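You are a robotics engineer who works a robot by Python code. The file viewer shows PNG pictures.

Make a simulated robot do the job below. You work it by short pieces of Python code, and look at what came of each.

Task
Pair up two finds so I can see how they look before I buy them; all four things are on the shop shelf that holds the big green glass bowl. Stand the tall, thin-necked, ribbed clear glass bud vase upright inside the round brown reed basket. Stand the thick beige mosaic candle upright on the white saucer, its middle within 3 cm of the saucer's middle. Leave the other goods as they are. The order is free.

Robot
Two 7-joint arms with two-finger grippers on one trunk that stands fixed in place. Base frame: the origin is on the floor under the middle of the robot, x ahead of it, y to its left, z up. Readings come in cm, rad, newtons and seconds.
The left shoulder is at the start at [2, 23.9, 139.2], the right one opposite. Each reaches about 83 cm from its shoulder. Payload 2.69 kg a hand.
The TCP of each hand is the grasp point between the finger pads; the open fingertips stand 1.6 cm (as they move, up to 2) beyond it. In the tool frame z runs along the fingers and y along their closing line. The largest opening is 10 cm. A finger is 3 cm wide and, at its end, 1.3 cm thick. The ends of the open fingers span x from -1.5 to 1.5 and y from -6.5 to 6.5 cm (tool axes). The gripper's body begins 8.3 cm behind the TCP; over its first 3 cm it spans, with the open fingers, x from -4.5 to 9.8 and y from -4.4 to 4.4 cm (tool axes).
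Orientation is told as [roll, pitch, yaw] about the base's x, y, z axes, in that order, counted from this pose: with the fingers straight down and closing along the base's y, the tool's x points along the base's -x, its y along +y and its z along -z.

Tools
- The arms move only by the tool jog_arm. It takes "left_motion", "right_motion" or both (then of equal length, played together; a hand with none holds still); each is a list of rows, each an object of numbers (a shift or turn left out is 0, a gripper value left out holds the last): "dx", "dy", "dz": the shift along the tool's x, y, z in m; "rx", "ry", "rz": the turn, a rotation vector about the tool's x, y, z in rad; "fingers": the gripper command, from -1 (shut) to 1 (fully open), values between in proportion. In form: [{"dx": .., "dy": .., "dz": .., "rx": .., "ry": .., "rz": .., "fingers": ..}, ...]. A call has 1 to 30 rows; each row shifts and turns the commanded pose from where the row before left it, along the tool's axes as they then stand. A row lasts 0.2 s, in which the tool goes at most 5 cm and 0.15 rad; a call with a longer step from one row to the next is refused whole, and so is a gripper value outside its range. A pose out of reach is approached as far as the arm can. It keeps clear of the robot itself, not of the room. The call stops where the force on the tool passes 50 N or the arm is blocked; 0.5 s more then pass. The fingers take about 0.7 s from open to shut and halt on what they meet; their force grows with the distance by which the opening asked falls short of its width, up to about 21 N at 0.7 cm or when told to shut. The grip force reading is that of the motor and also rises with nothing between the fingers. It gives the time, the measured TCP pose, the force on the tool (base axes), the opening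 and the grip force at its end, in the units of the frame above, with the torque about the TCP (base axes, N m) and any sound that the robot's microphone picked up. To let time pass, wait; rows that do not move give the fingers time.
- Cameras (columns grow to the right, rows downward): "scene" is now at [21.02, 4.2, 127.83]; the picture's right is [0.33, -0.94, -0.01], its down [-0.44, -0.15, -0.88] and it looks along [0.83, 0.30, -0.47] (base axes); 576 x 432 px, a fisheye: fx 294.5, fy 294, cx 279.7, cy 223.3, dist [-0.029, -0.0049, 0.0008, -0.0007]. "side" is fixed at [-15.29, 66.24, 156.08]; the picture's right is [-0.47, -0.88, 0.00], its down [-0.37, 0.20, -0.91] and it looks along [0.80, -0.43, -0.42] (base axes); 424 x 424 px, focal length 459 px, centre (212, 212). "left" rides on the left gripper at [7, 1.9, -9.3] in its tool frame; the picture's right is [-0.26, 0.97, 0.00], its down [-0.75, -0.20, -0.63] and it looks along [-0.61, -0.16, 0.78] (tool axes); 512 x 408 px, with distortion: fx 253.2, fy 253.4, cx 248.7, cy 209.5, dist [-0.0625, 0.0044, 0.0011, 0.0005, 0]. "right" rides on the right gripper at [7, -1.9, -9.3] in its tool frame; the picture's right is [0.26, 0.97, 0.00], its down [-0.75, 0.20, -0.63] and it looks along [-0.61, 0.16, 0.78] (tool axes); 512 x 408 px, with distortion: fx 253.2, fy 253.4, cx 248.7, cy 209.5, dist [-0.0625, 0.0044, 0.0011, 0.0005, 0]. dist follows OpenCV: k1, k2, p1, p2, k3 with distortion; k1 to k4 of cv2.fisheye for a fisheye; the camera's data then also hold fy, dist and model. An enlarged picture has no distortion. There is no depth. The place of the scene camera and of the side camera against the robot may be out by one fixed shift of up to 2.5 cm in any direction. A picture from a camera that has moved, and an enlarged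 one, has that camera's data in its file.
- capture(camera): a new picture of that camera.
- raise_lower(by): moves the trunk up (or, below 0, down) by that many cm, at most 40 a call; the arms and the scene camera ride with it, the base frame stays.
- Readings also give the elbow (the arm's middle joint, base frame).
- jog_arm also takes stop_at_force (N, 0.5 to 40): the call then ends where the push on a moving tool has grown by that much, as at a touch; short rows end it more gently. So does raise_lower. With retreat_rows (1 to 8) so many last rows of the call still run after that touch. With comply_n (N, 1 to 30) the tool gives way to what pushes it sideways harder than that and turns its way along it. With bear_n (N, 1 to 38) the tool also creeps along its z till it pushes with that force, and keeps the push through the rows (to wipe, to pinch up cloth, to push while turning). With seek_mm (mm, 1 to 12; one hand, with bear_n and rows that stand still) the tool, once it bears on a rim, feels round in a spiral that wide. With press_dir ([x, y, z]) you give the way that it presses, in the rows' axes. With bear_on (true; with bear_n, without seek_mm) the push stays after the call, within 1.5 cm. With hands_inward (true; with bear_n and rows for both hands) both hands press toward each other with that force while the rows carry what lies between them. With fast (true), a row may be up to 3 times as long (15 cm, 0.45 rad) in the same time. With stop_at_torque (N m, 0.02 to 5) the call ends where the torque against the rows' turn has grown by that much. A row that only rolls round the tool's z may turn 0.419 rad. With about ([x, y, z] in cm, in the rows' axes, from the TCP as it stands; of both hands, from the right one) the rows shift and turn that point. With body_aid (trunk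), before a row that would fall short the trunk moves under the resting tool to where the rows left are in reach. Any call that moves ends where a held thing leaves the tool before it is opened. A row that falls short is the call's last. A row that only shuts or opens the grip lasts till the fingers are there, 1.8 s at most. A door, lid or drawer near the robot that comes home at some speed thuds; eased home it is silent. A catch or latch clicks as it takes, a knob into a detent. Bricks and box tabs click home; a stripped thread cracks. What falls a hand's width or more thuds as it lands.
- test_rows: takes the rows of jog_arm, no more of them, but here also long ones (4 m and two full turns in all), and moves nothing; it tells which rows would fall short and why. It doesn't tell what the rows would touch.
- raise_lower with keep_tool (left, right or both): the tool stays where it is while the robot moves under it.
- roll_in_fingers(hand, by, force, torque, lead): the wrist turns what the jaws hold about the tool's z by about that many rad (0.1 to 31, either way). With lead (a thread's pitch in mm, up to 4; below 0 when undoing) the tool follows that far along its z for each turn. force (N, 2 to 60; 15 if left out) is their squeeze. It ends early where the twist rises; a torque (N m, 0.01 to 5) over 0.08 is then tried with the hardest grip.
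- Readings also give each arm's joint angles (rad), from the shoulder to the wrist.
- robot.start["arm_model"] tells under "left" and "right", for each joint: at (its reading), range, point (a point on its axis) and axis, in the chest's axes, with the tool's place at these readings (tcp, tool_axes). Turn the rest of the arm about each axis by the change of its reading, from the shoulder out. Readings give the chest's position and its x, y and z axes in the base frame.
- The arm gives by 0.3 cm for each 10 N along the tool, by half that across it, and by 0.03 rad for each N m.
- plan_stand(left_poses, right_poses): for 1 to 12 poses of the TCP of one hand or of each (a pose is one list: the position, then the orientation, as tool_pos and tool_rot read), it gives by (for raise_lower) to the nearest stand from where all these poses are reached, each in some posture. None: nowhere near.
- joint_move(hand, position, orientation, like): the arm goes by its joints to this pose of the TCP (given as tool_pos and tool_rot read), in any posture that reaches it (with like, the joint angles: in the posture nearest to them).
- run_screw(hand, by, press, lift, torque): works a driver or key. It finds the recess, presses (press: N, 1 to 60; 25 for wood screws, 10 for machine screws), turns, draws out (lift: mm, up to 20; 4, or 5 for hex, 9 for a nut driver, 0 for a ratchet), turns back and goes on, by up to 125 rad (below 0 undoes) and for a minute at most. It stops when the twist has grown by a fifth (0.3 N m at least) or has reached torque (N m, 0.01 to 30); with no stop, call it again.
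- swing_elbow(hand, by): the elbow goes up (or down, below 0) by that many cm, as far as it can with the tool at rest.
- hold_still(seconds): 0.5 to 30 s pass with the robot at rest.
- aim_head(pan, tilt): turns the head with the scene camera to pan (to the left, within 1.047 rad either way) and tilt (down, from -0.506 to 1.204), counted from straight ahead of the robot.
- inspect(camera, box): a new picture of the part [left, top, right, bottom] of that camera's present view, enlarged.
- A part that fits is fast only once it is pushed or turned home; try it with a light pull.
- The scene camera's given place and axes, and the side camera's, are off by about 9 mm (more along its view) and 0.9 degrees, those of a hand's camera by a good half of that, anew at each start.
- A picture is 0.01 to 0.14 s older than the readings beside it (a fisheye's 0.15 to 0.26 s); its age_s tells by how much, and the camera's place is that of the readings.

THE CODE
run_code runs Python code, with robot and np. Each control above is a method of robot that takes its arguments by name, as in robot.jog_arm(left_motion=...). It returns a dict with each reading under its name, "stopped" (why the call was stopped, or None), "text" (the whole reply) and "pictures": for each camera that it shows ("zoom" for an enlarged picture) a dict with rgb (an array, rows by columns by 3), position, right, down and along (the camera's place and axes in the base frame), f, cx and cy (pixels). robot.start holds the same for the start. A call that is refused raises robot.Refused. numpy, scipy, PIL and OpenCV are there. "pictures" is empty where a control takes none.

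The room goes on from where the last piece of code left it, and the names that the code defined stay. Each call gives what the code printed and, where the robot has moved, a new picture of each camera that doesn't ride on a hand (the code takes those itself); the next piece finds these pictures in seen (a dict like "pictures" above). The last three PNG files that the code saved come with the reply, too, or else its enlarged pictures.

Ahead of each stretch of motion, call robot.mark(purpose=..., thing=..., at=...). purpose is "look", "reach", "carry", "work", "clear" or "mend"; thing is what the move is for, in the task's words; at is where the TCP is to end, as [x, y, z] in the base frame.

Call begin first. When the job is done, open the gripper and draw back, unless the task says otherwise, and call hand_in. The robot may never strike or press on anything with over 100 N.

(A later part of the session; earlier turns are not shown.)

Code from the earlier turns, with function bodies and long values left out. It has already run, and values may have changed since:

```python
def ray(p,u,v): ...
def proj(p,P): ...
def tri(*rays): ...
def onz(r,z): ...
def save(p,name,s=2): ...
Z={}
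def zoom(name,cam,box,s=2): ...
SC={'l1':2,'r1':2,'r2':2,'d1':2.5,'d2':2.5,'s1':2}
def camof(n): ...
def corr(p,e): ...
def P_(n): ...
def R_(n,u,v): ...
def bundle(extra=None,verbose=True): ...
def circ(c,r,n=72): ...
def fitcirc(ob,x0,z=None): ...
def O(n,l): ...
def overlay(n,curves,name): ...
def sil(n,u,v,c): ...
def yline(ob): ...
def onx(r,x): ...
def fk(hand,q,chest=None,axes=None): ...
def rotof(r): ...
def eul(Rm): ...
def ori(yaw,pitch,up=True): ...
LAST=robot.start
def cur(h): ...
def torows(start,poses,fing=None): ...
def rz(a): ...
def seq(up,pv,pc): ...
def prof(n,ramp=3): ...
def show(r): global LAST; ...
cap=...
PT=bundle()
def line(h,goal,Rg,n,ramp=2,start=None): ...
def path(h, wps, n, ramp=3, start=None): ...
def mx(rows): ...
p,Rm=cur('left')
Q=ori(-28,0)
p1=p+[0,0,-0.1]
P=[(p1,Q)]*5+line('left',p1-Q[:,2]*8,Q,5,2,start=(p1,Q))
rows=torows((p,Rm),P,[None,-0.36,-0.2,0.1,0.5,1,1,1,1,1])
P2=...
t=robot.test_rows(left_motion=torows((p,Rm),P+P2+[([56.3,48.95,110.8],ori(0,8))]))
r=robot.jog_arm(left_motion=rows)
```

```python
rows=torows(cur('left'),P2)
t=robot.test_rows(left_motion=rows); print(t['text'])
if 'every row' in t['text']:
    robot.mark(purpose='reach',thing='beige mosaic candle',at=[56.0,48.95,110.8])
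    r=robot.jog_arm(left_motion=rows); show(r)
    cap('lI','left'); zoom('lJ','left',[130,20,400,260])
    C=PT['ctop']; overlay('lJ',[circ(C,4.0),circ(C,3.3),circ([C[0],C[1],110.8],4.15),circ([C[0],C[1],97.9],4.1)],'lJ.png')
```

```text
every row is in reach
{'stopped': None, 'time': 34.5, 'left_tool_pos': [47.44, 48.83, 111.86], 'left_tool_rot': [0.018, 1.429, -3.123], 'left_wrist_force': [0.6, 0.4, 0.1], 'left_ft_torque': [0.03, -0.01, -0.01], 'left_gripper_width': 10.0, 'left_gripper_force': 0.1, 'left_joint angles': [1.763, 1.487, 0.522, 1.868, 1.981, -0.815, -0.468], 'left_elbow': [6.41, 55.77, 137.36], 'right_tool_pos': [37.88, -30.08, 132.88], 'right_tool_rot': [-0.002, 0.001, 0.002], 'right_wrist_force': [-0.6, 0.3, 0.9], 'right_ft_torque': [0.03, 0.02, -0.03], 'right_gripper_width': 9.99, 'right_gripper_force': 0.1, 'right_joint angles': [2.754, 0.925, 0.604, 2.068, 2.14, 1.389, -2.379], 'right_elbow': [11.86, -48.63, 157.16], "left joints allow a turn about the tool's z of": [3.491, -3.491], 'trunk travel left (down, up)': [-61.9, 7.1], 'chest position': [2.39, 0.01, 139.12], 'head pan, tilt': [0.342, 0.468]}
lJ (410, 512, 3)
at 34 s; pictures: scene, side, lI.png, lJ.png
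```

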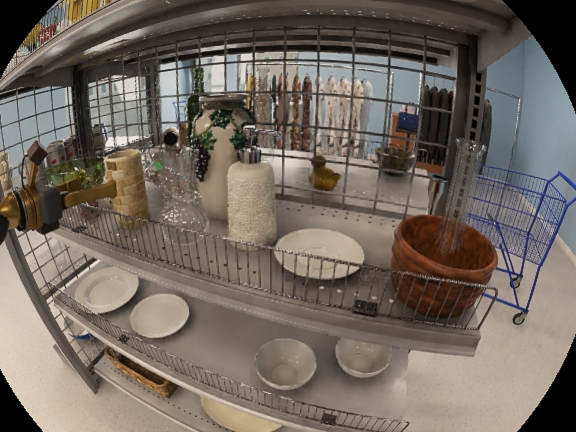

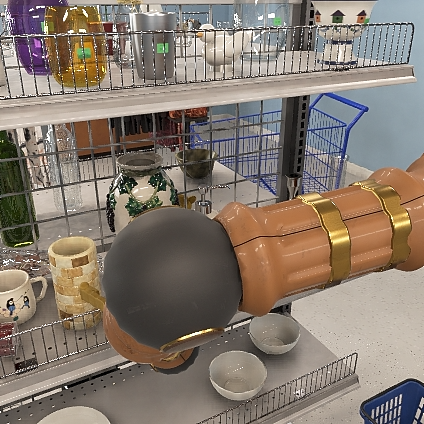

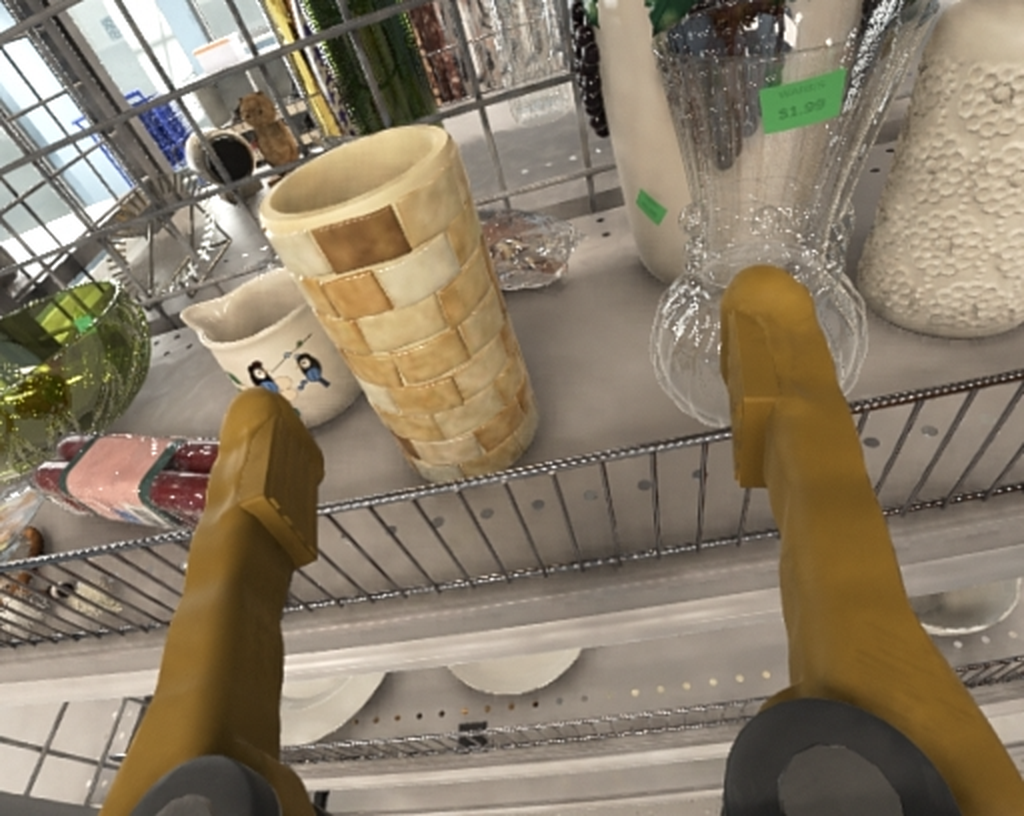

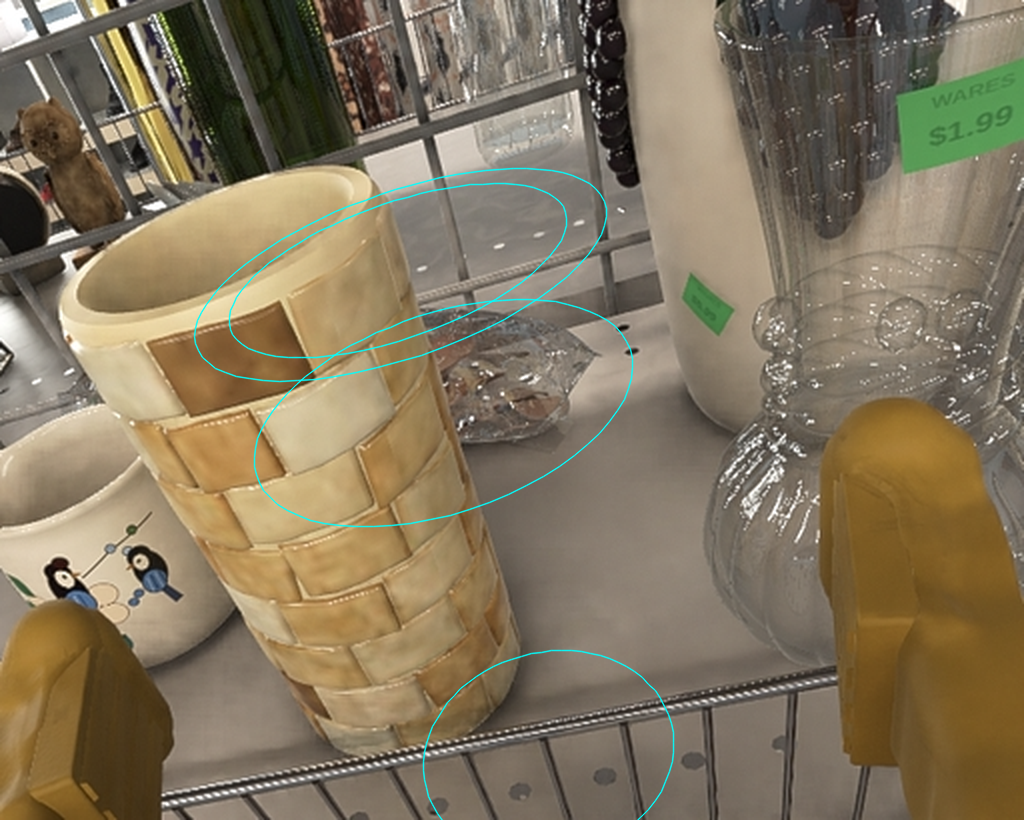

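```python
print(LAST['text'])
cl=min(np.linalg.norm((p+Q@[a,b,2.0])[:2]-PT['ctop'][:2])-4.15 for p,Q in P2 for a in(-1.5,1.5) for b in(-6.5,-5,5,6.5)); print('planned fingertip clearance',cl)
zoom('sJ','scene',[60,115,170,255]); zoom('dJ','side',[0,205,140,345],2.5); SC['dJ']=2.5; zoom('lK','left',[70,30,330,270])
```

```text
time: 34.5
left_tool_pos: [47.44, 48.83, 111.86]
left_tool_rot: [0.018, 1.429, -3.123]
left_wrist_force: [0.6, 0.4, 0.1]
left_ft_torque: [0.03, -0.01, -0.01]
left_gripper_width: 10.0
left_gripper_force: 0.1
left_joint angles: [1.763, 1.487, 0.522, 1.868, 1.981, -0.815, -0.468]
left_elbow: [6.41, 55.77, 137.36]
right_tool_pos: [37.88, -30.08, 132.88]
right_tool_rot: [-0.002, 0.001, 0.002]
right_wrist_force: [-0.6, 0.3, 0.9]
right_ft_torque: [0.03, 0.02, -0.03]
right_gripper_width: 9.99
right_gripper_force: 0.1
right_joint angles: [2.754, 0.925, 0.604, 2.068, 2.14, 1.389, -2.379]
right_elbow: [11.86, -48.63, 157.16]
left joints allow a turn about the tool's z of: [3.491, -3.491]
trunk travel left (down, up): [-61.9, 7.1]
chest position: [2.39, 0.01, 139.12]
chest axes: [[0.9999, 0.0, -0.0172], [0.0, 1.0, -0.0001], [0.0172, 0.0001, 0.9999]]
head pan, tilt: [0.342, 0.468]
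planned fingertip clearance 3.8389782003550206
sJ (576, 576, 3)
dJ (424, 424, 3)
lK (410, 512, 3)
at 34 s; pictures: sJ.png, dJ.png, lK.png
```

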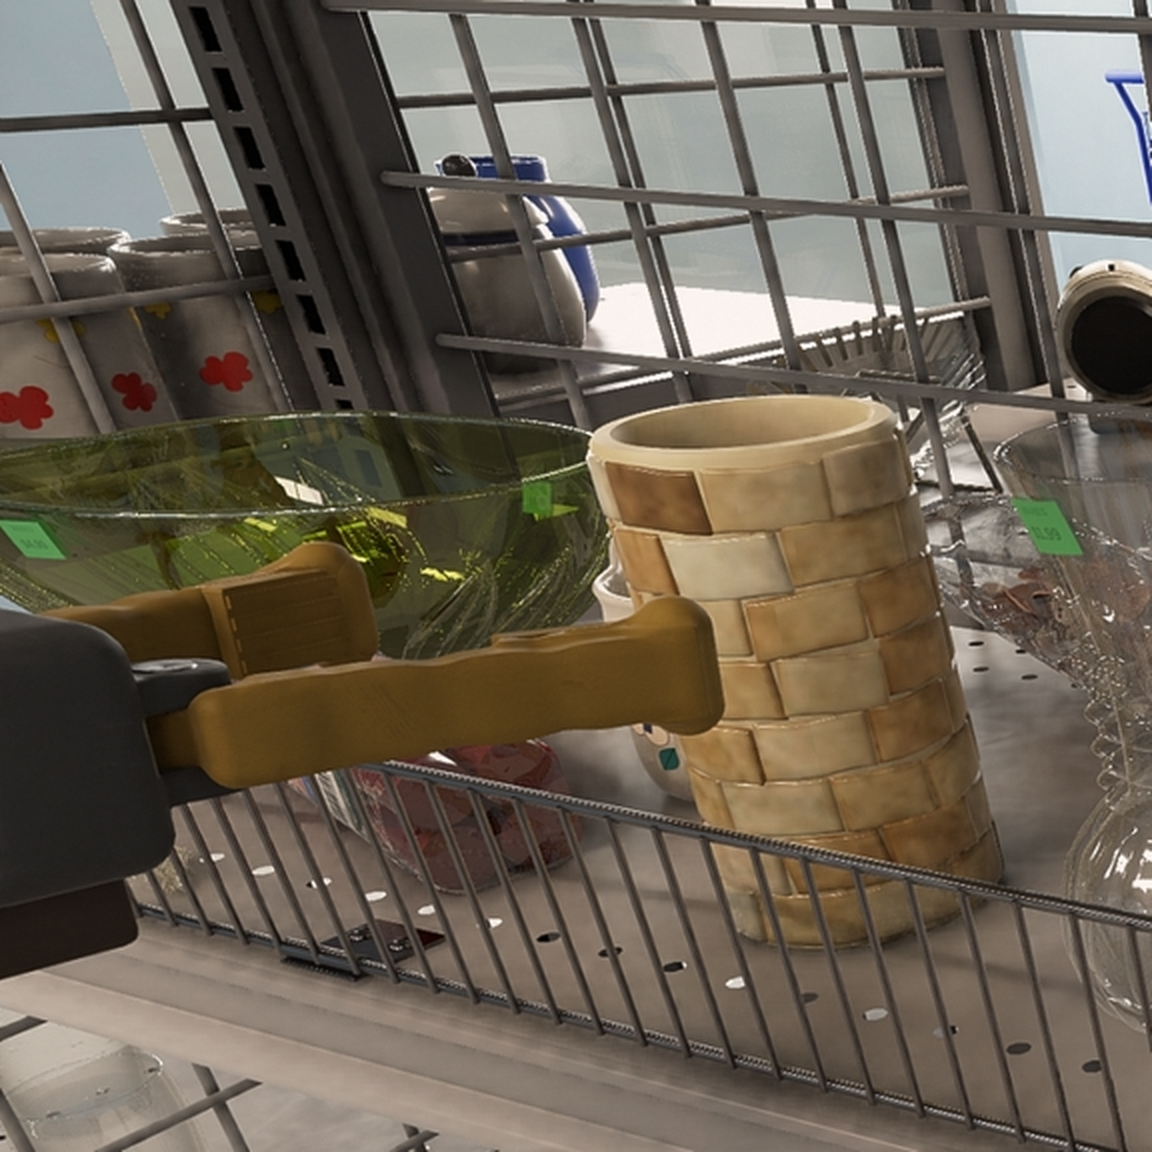

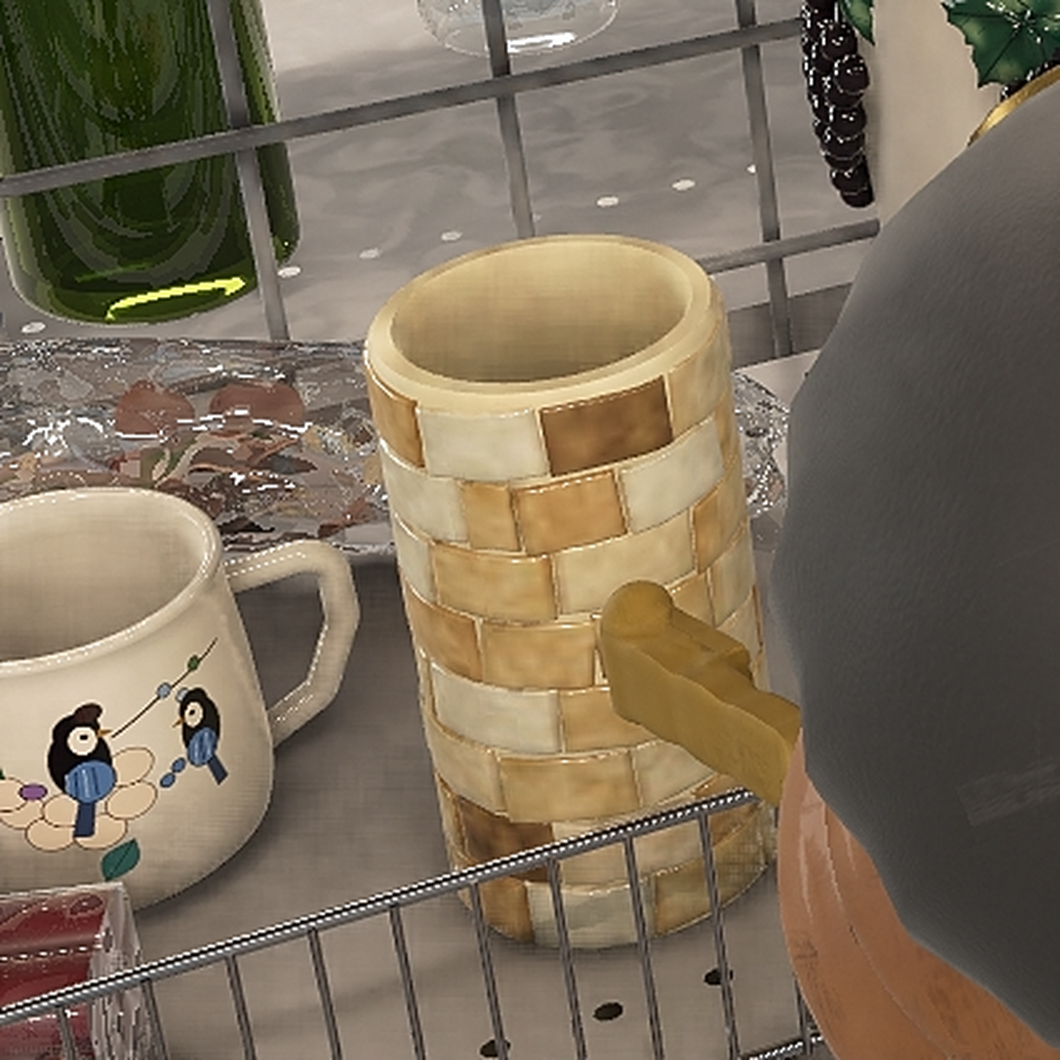

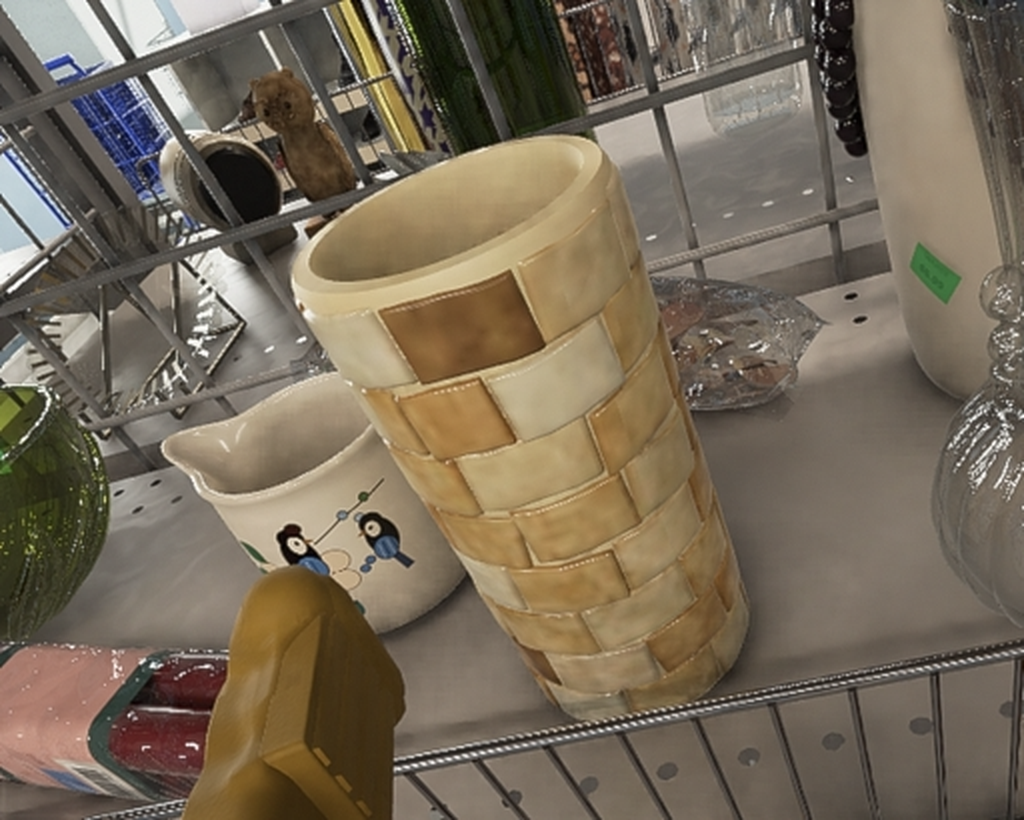

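```python
a=[R_('lK',448,214),R_('dJ',541,313),R_('sJ',742,427)]
print(tri(*a),[onz(x,113.74) for x in a])
print('tile',tri(R_('lK',546,348),R_('dJ',672,443),R_('sJ',709,533)),PT['tile'])
print(fitcirc(O('lK',[(308,262),(545,143),(579,160),(350,284),(470,247),(420,178)])+O('dJ',[(390,328),(580,245),(690,295),(500,382)])+O('sJ',[(607,436),(873,416),(720,449),(780,400)]),[60,53,113.7,3.3]))
print('jug handle top',tri(R_('dJ',315,550),R_('lD',520,447),R_('lA',517,341),R_('r2',535,462)))
print('jug spout',tri(R_('lK',165,445),R_('lA',362,350),R_('lE',402,560)))
C2=tri(*a)[0]
overlay('lK',[circ(C2,4.0),circ(C2,3.3),circ([C2[0],C2[1],110.8],4.15),circ([C2[0],C2[1],97.9],4.1)],'lK.png')
```

```text
(array([ 60.19,  53.49, 113.73]), [0.16, 0.11, 0.09]) [array([ 59.88,  53.25, 113.74]), array([ 60.32,  53.55, 113.74]), array([ 60.16,  53.58, 113.74])]
tile (array([ 56.65,  51.57, 111.61]), [0.15, 0.1, 0.09]) [ 52.61766839  47.18363751 111.60448469]
(array([ 60.23,  53.51, 113.81,   3.4 ]), np.float64(0.09))
jug handle top (array([ 67.77,  58.88, 103.52]), [0.79, 0.5, 0.88, 2.0])
jug spout (array([ 68.62,  71.14, 106.18]), [0.08, 0.06, 0.08])
at 34 s; pictures: lK.png
```

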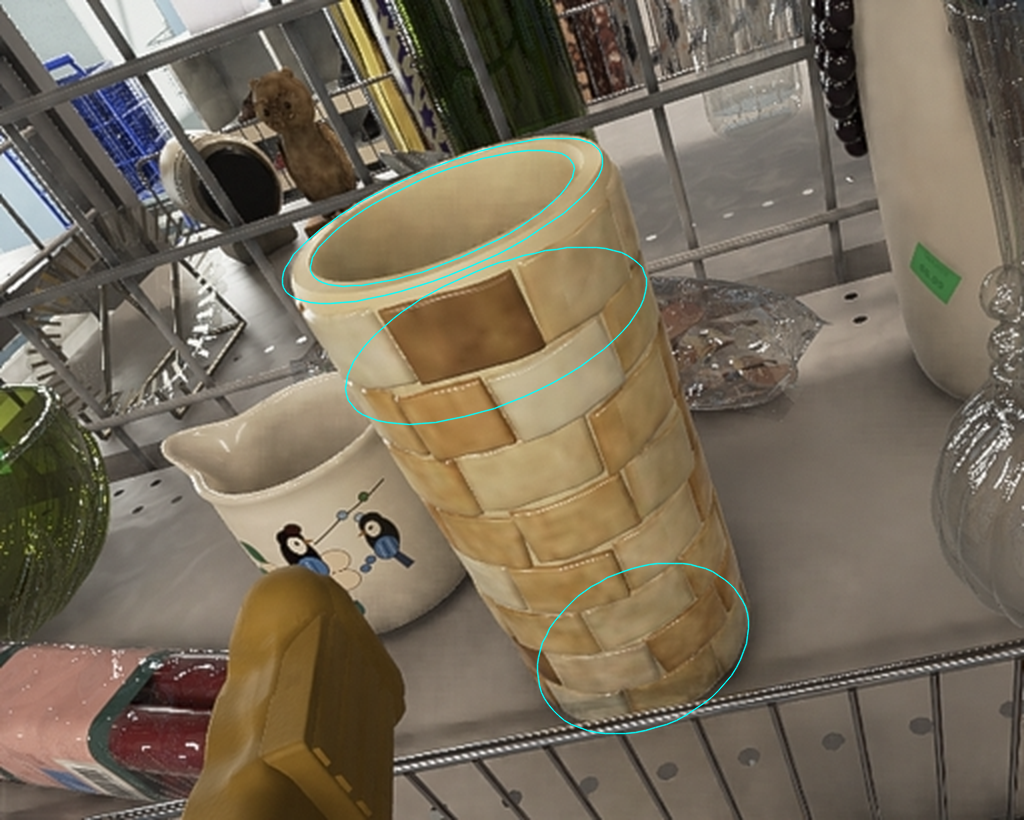

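```python
P=path('left',[(None,0,8),([49.8,52.4,111.5],0,8),([54,53.4,111.2],0,8),([60.3,53.4,110.9],0,8)],10,2)
rows=torows(cur('left'),P)
print(min(np.linalg.norm((p+Q@[a,b,1.6])[:2]-C2[:2])-4.15 for p,Q in P for a in(-1.5,1.5) for b in(-6.5,-5,5,6.5)),mx(rows))
rest=[([60,53.4,120.8],ori(0,8)),([48,42,120.8],ori(-3,8)),([50,20,120.8],ori(-10,8)),([61,12,120.8],ori(-10,8)),([61,12,111],ori(-10,8)),([44,15,115],ori(-10,8))]
t=robot.test_rows(left_motion=torows(cur('left'),P+rest)); print(t['text'])
if 'every row' in t['text']:
    robot.mark(purpose='reach',thing='beige mosaic candle',at=[60.3,53.4,110.9])
    r=robot.jog_arm(left_motion=rows); show(r)
    cap('lL','left'); overlay('lL',[circ(C2,4.0),circ(C2,3.3),circ([C2[0],C2[1],110.8],4.15)],'lL.png'); zoom('sL','scene',[40,115,170,255])
```

```text
0.7766866482991261 (np.float64(1.86), np.float64(0.003))
every row is in reach
{'stopped': None, 'time': 36.9, 'left_tool_pos': [60.39, 53.5, 110.71], 'left_tool_rot': [0.034, 1.43, -3.111], 'left_wrist_force': [0.2, -0.4, 1.6], 'left_ft_torque': [0.02, 0.0, -0.02], 'left_gripper_width': 10.0, 'left_gripper_force': 0.0, 'left_joint angles': [1.597, 1.084, 0.595, 1.311, 1.99, -0.778, -0.03], 'left_elbow': [18.78, 51.46, 136.97], 'right_tool_pos': [37.77, -30.07, 132.88], 'right_tool_rot': [-0.002, 0.001, 0.002], 'right_wrist_force': [0.6, 0.2, -1.0], 'right_ft_torque': [0.0, 0.0, -0.02], 'right_gripper_width': 9.99, 'right_gripper_force': 0.0, 'right_joint angles': [2.754, 0.927, 0.604, 2.068, 2.14, 1.389, -2.377], 'right_elbow': [11.86, -48.63, 157.16], "left joints allow a turn about the tool's z of": [3.665, -2.967], 'trunk travel left (down, up)': [-61.9, 7.1], 'chest position': [2.42, -0.0, 139.12], 'head pan, tilt': [0.342, 0.468]}
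sL (576, 576, 3)
at 37 s; pictures: scene, side, lL.png, sL.png
```

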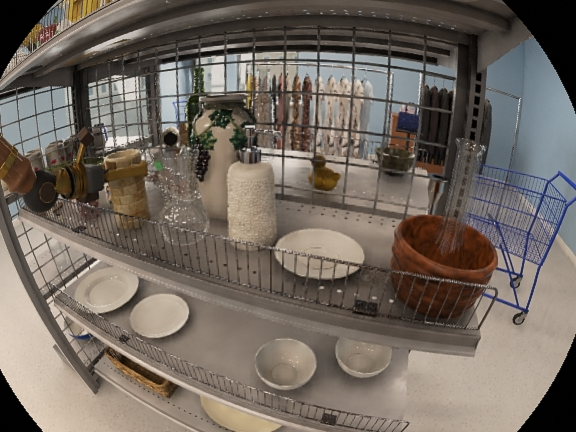

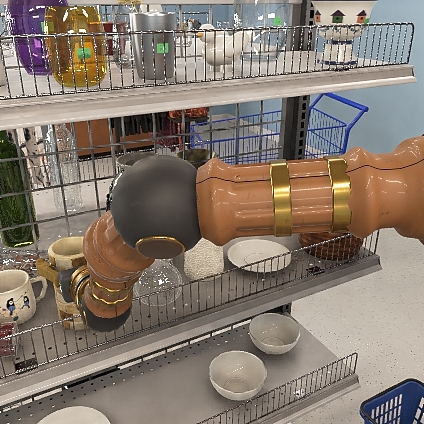

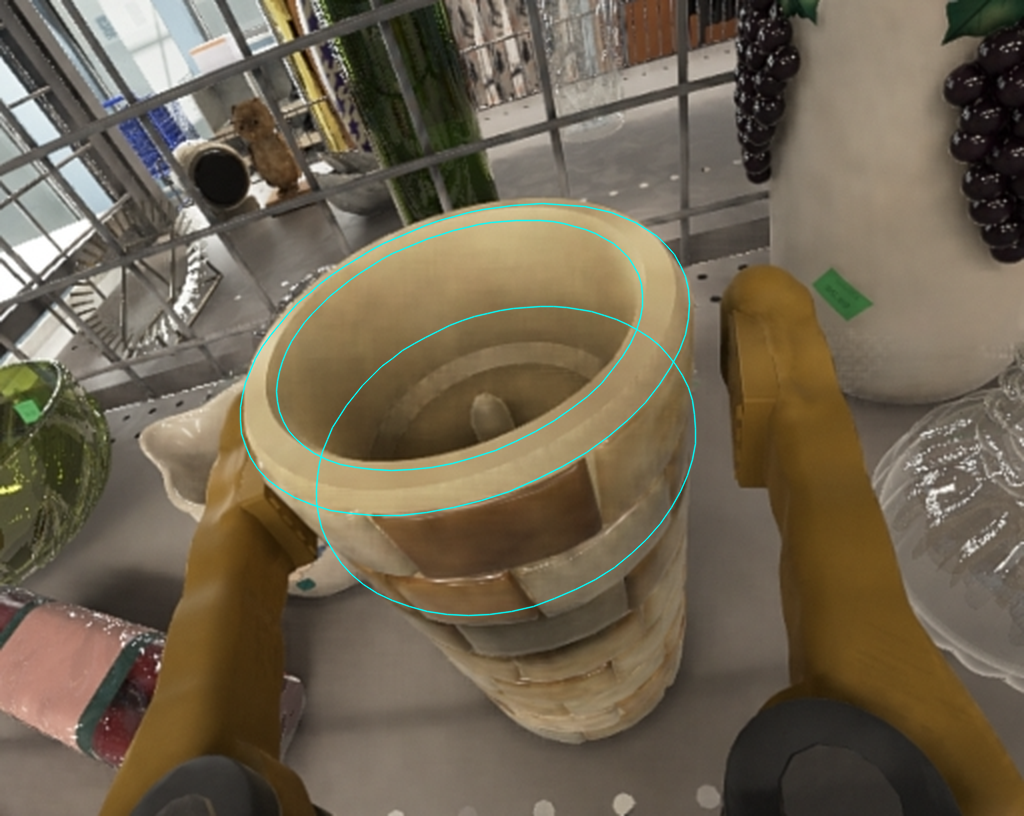

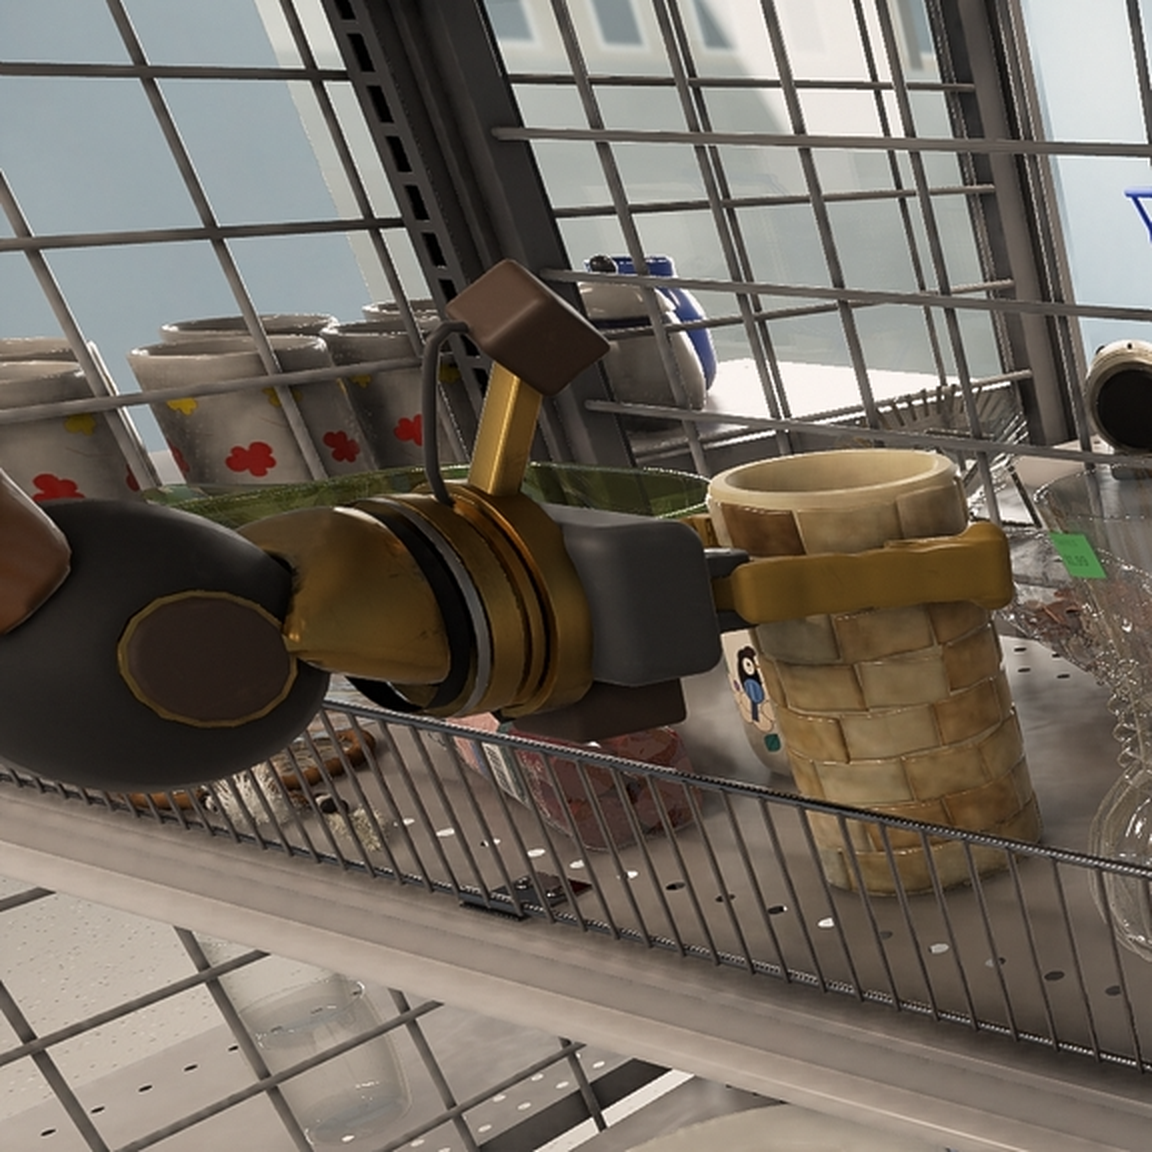

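```python
r=robot.jog_arm(left_motion=[{'fingers':0.8},{'fingers':0.62},{'fingers':0.45},{'fingers':-1}]); show(r)
GC=cur('left'); cap('lM','left')
if 7.3<r['left_gripper_width']<8.8:
    robot.mark(purpose='carry',thing='beige mosaic candle',at=[61.1,12.05,111.6])
    P=path('left',[(None,0,8),([60.2,53.45,115],0,8),([58.8,52.8,121],0,8)],7,2)
    r=robot.jog_arm(left_motion=torows(cur('left'),P)); show(r)
    cap('lN','left'); zoom('sN','scene',[40,80,170,240])
```

```text
{'stopped': None, 'time': 38.6, 'left_tool_pos': [60.24, 53.57, 110.94], 'left_tool_rot': [0.02, 1.432, -3.123], 'left_wrist_force': [0.1, 2.9, 2.8], 'left_mean force': [-0.46, 1.2, 1.45], 'left_ft_torque': [0.05, 0.0, 0.0], 'left_gripper_width': 8.35, 'left_gripper_force': 20.1, 'left_joint angles': [1.595, 1.086, 0.595, 1.312, 1.991, -0.782, -0.033], 'left_elbow': [18.78, 51.46, 136.97], 'right_tool_pos': [37.72, -30.05, 132.9], 'right_tool_rot': [-0.002, 0.001, 0.002], 'right_wrist_force': [0.3, 0.0, 0.0], 'right_mean force': [0.0, 0.13, 0.04], 'right_ft_torque': [0.03, 0.0, -0.05], 'right_gripper_width': 9.99, 'right_gripper_force': 0.1, 'right_joint angles': [2.754, 0.927, 0.604, 2.068, 2.14, 1.389, -2.377], 'right_elbow': [11.86, -48.63, 157.16], "left joints allow a turn about the tool's z of": [3.665, -2.967], 'trunk travel left (down, up)': [-61.9, 7.1], 'chest position': [2.41, 0.03, 139.07], 'head pan, tilt': [0.342, 0.468]}
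{'stopped': None, 'time': 40.7, 'left_tool_pos': [58.86, 52.61, 120.84], 'left_tool_rot': [0.026, 1.431, -3.119], 'left_wrist_force': [0.2, 0.5, -4.3], 'left_ft_torque': [0.02, 0.03, 0.0], 'left_gripper_width': 8.35, 'left_gripper_force': 20.1, 'left_joint angles': [2.018, 1.33, 0.546, 1.616, 2.086, -0.504, -0.346], 'left_elbow': [11.51, 54.95, 140.8], 'right_tool_pos': [37.8, -30.03, 132.88], 'right_tool_rot': [-0.002, 0.001, 0.002], 'right_wrist_force': [0.0, 0.2, -0.5], 'right_ft_torque': [0.0, 0.0, 0.02], 'right_gripper_width': 9.99, 'right_gripper_force': 0.0, 'right_joint angles': [2.754, 0.927, 0.604, 2.068, 2.14, 1.391, -2.377], 'right_elbow': [11.86, -48.63, 157.16], "left joints allow a turn about the tool's z of": [3.84, -3.491], 'trunk travel left (down, up)': [-61.9, 7.1], 'chest position': [2.5, -0.04, 139.1], 'head pan, tilt': [0.342, 0.468]}
sN (576, 576, 3)
at 41 s; pictures: scene, side, lM.png, lN.png, sN.png
```

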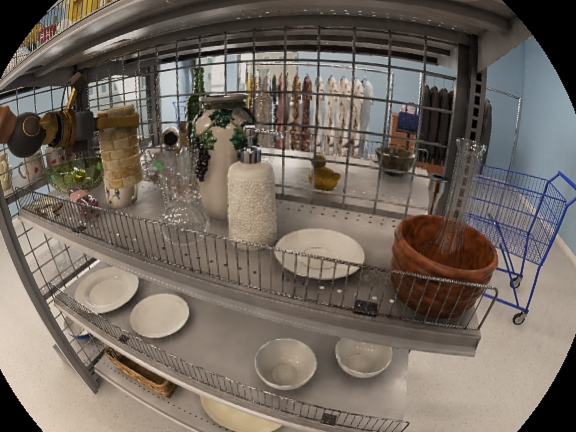

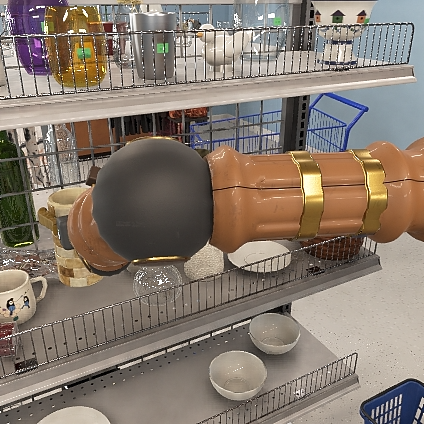

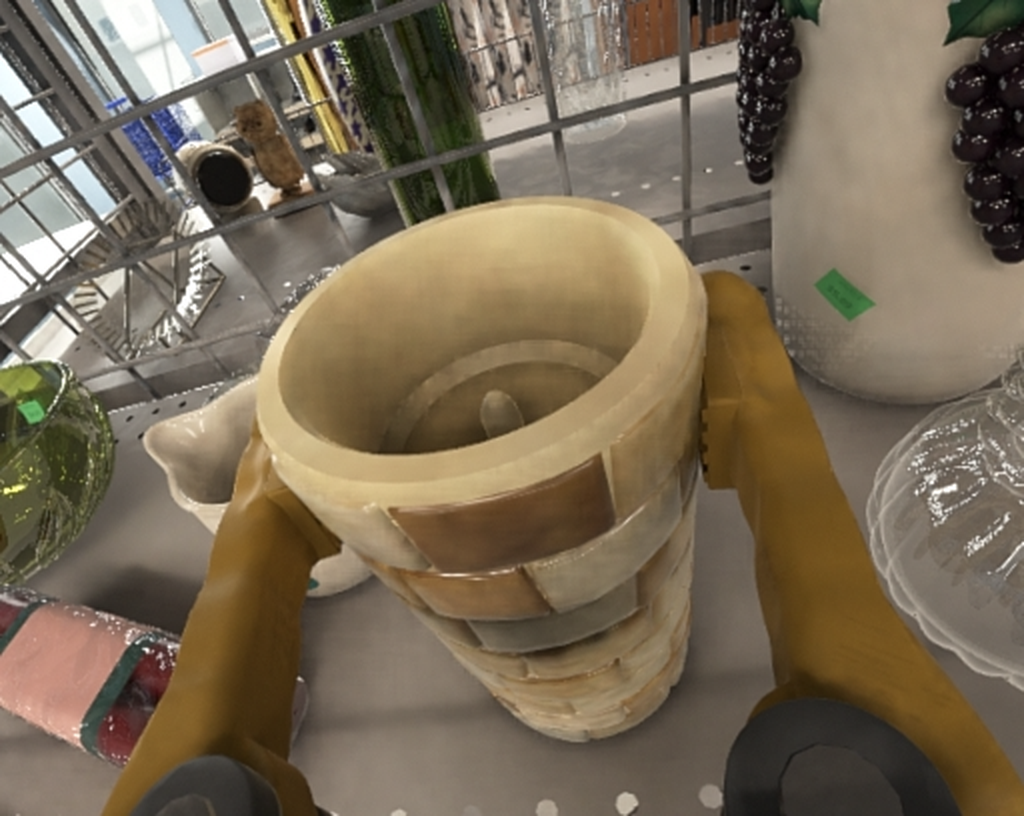

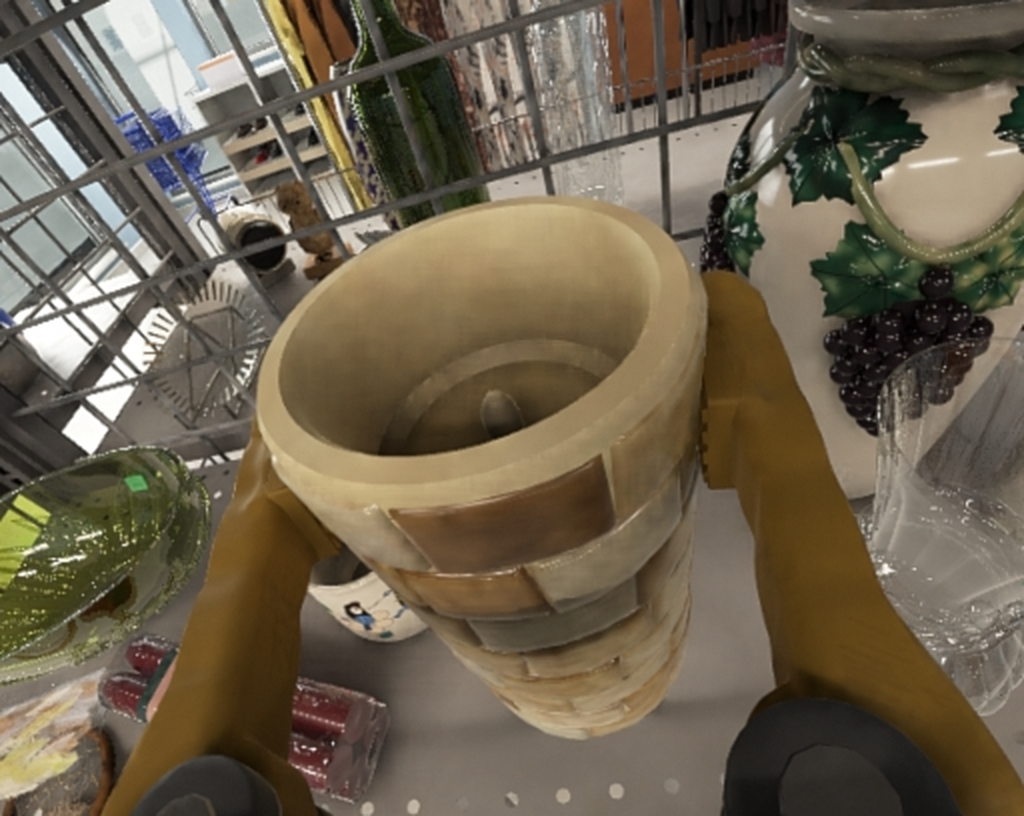

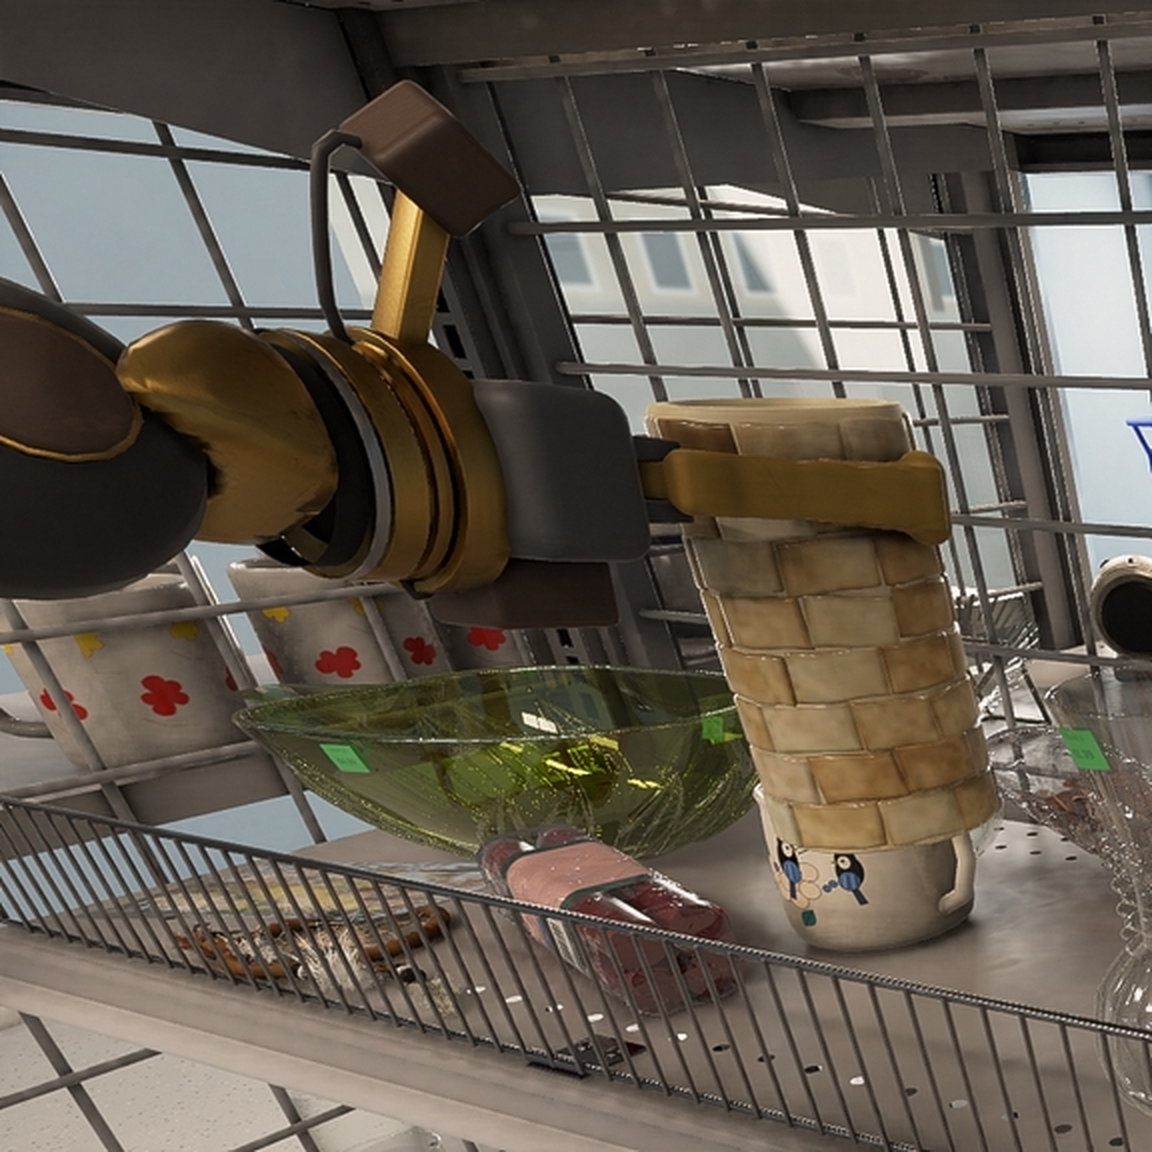

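```python
NZ=tri(R_('d4',790,392),R_('scene',568,276),R_('rA',955,632)); print('nozzle',NZ)
print('soap r',sil('d4',495,780,PT['pump']),sil('d4',750,780,PT['pump']))
P=path('left',[(None,0,8),([51,47,121.1],0,8),([48,38,121.1],-3,8),([50,24,121.1],-6,8),([55,14.5,121],-6,8),([60.8,12.05,119.5],-6,8)],22,4)
rows=torows(cur('left'),P); print(mx(rows))
print('V2',min(np.linalg.norm(p[:2]-[59.6,37.9]) for p,_ in P)-8.3,'nozzle',min(np.linalg.norm((p+Q@[0,-6.5,2])[:2]-NZ[0][:2]) for p,Q in P),'soap',min(np.linalg.norm((p+Q@[0,-6.5,2])[:2]-PT['pump'][:2]) for p,Q in P))
print([p.round(1).tolist() for p,_ in P[-8:]])
print(robot.test_rows(left_motion=torows(cur('left'),P+[([60.9,12.05,111],ori(-6,8)),([44,14,114],ori(-6,8))]))['text'])
zoom('sO','scene',[220,110,400,310]); overlay('sO',[circ([61,12.07,100.05],7.42),circ(NZ[0],.4)],'sO.png')
```

```text
nozzle (array([ 60.8 ,  20.06, 118.86]), [0.88, 1.67, 1.79])
soap r (np.float64(104.4), 4.12) (np.float64(104.3), -4.32)
(np.float64(3.02), np.float64(0.02))
V2 3.300413773280235 nozzle 1.03195070875603 soap 6.858565877701073
[[51.1, 20.5, 121.1], [52.4, 17.8, 121.1], [54.0, 15.5, 121.0], [55.7, 14.0, 120.9], [57.5, 13.0, 120.5], [59.1, 12.4, 120.0], [60.2, 12.1, 119.7], [60.8, 12.0, 119.5]]
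every row is in reach
sO (576, 576, 3)
at 41 s; pictures: scene, side, sO.png
```

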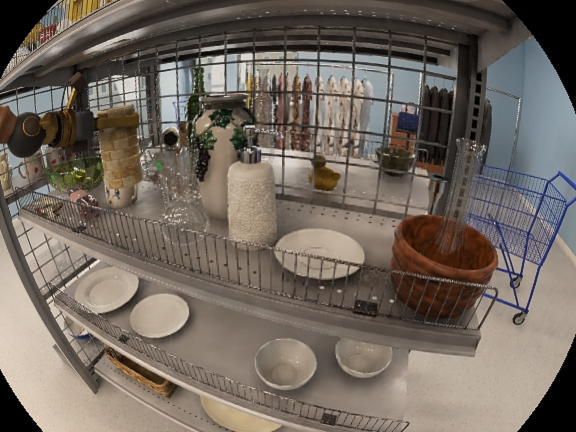

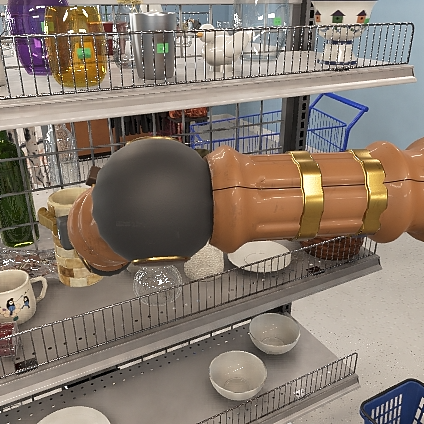

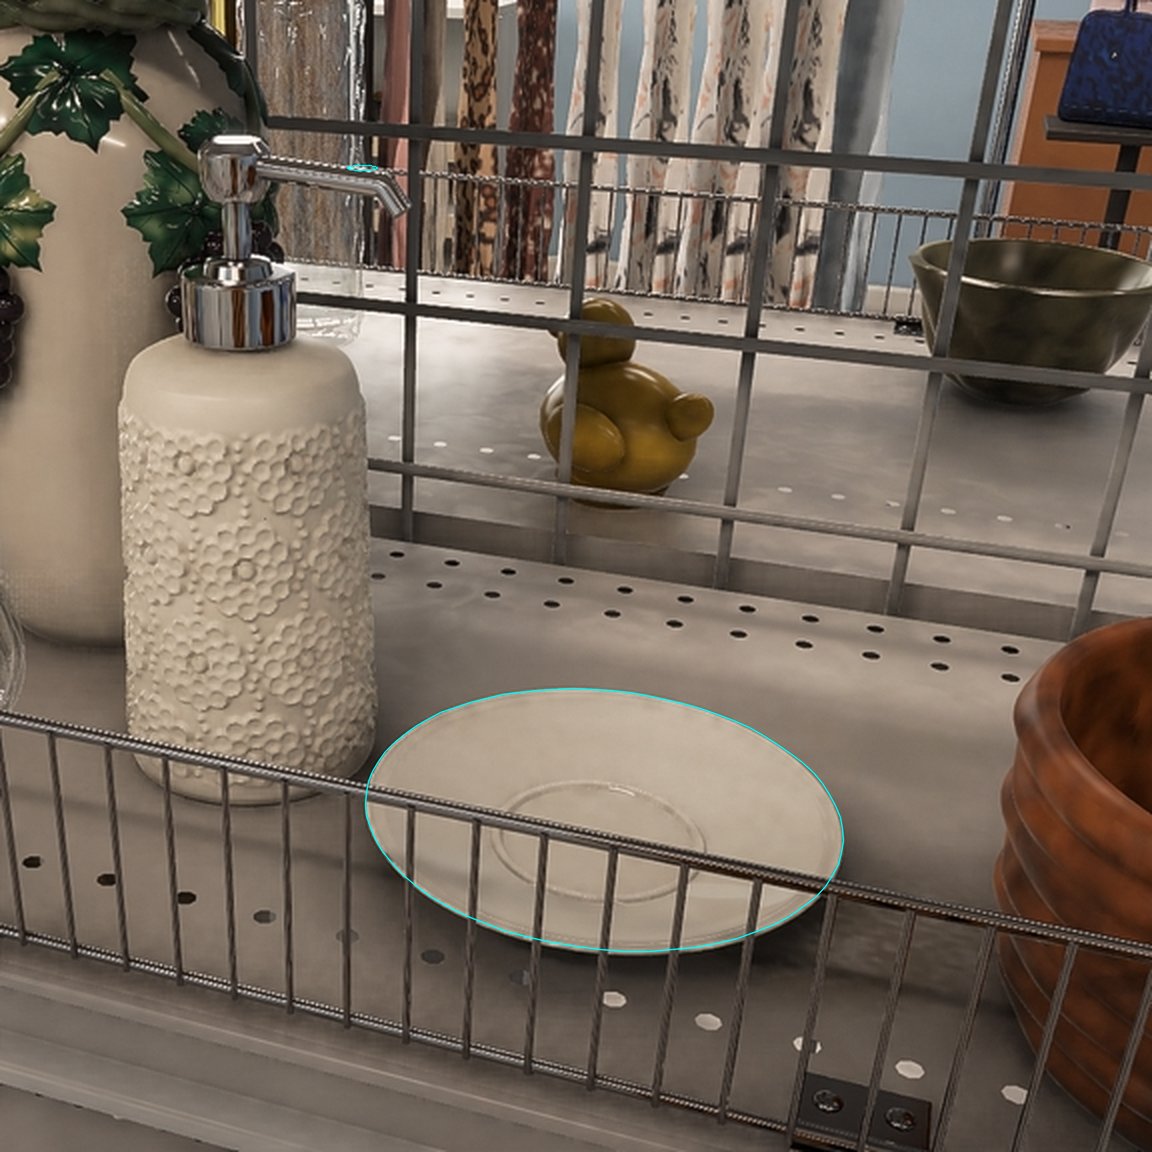

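```python
NZ=tri(R_('d4',794,391),R_('sO',406,208)); print('nozzle',NZ, onz(R_('left',322,527),117.3))
P=path('left',[(None,0,8),([51,47,121.1],0,8),([48,38,121.1],-3,8),([49.5,24,121.1],-5,8),([54.5,13.2,121],-5,8),([60.8,11.7,119.5],-5,8)],22,4)
rows=torows(cur('left'),P); print(mx(rows))
print([(round(np.linalg.norm((p+Q@[0,-5.7,1.5])[:2]-NZ[0][:2]),1),round(p[2],1)) for p,Q in P[-8:]])
zoom('rO','right',[410,240,512,340]); overlay('rO',[circ(NZ[0],.4)],'rO.png')
```

```text
nozzle (array([ 62.56,  19.41, 117.44]), [0.08, 0.08]) [ 64.14  20.72 117.3 ]
(np.float64(3.28), np.float64(0.02))
[(np.float64(11.3), np.float64(121.1)), (np.float64(8.9), np.float64(121.1)), (np.float64(7.1), np.float64(121.0)), (np.float64(5.5), np.float64(120.9)), (np.float64(3.8), np.float64(120.5)), (np.float64(2.6), np.float64(120.0)), (np.float64(2.2), np.float64(119.7)), (np.float64(2.2), np.float64(119.5))]
rO (410, 512, 3)
at 41 s; pictures: rO.png
```

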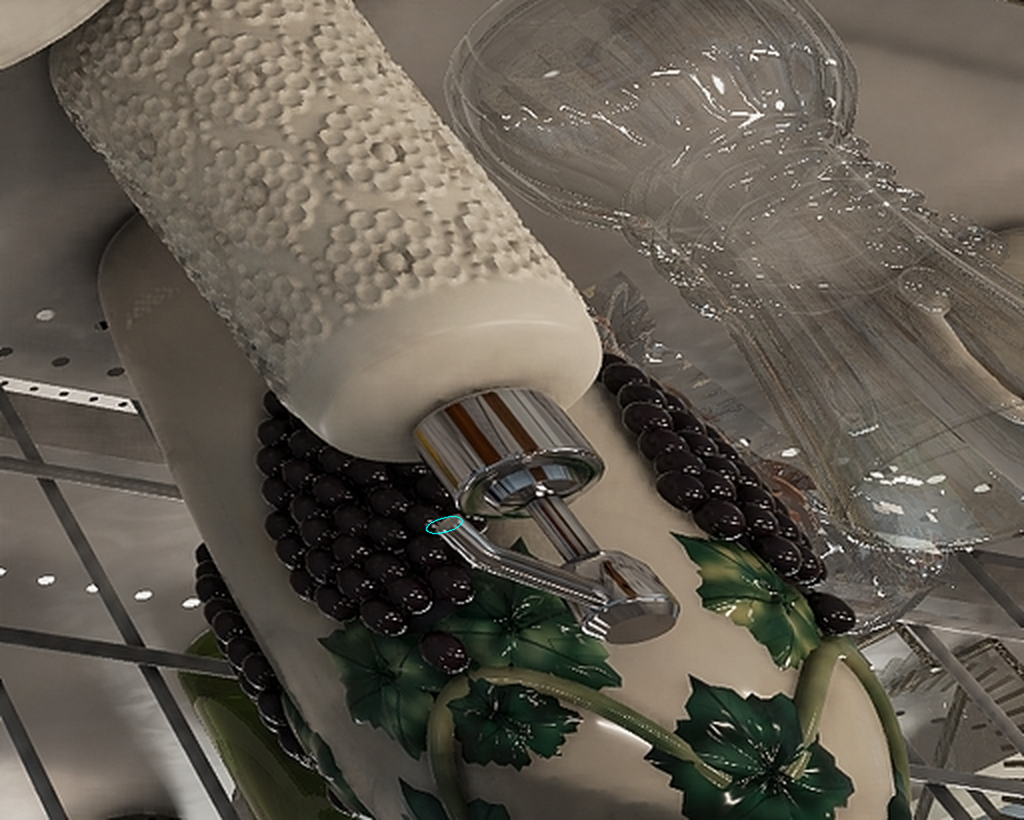

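```python
P=path('left',[(None,0,8),([51,47,121.1],0,8),([48,38,121.1],-3,8),([49.5,24,121.1],-5,8),([54,13,121.1],-5,8),([58.6,11.3,119.3],-5,8),([60.3,11.5,115.8],-5,8),([60.8,12.0,113.6],-5,8)],27,4)
rows=torows(cur('left'),P); t=robot.test_rows(left_motion=rows); print(mx(rows),t['text'])
if 'every row' in t['text']:
    robot.mark(purpose='carry',thing='beige mosaic candle',at=[60.85,12.05,111.7])
    r=robot.jog_arm(left_motion=rows); show(r); print(cur('left'))
    cap('lP','left'); zoom('sP','scene',[230,130,410,310]); zoom('rP','right',[350,190,480,310])
```

```text
(np.float64(2.91), np.float64(0.017)) every row is in reach
{'stopped': None, 'time': 46.5, 'left_tool_pos': [61.11, 12.24, 113.34], 'left_tool_rot': [-0.023, 1.426, 3.035], 'left_wrist_force': [0.0, -0.9, -4.4], 'left_ft_torque': [-0.02, 0.02, 0.03], 'left_gripper_width': 8.35, 'left_gripper_force': 20.1, 'left_joint angles': [1.175, 0.599, 1.382, 1.763, 2.723, -1.162, -1.278], 'left_elbow': [27.85, 39.46, 127.54], 'right_tool_pos': [37.79, -30.05, 132.88], 'right_tool_rot': [-0.002, 0.001, 0.002], 'right_wrist_force': [-0.4, 1.0, 0.0], 'right_ft_torque': [-0.04, 0.01, 0.0], 'right_gripper_width': 9.99, 'right_gripper_force': 0.0, 'right_joint angles': [2.754, 0.927, 0.602, 2.068, 2.14, 1.391, -2.377], 'right_elbow': [11.86, -48.63, 157.16], "left joints allow a turn about the tool's z of": [2.094, -5.236], 'trunk travel left (down, up)': [-61.9, 7.1], 'chest position': [2.5, -0.07, 139.08], 'head pan, tilt': [0.342, 0.468]}
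(array([ 61.11,  12.24, 113.34]), array([[ 0.14347195, -0.08373463,  0.98610563],
       [-0.01535124, -0.99648256, -0.08238228],
       [ 0.98953531, -0.0033184 , -0.14425273]]))
sP (576, 576, 3)
rP (410, 512, 3)
at 46 s; pictures: scene, side, lP.png, sP.png, rP.png
```

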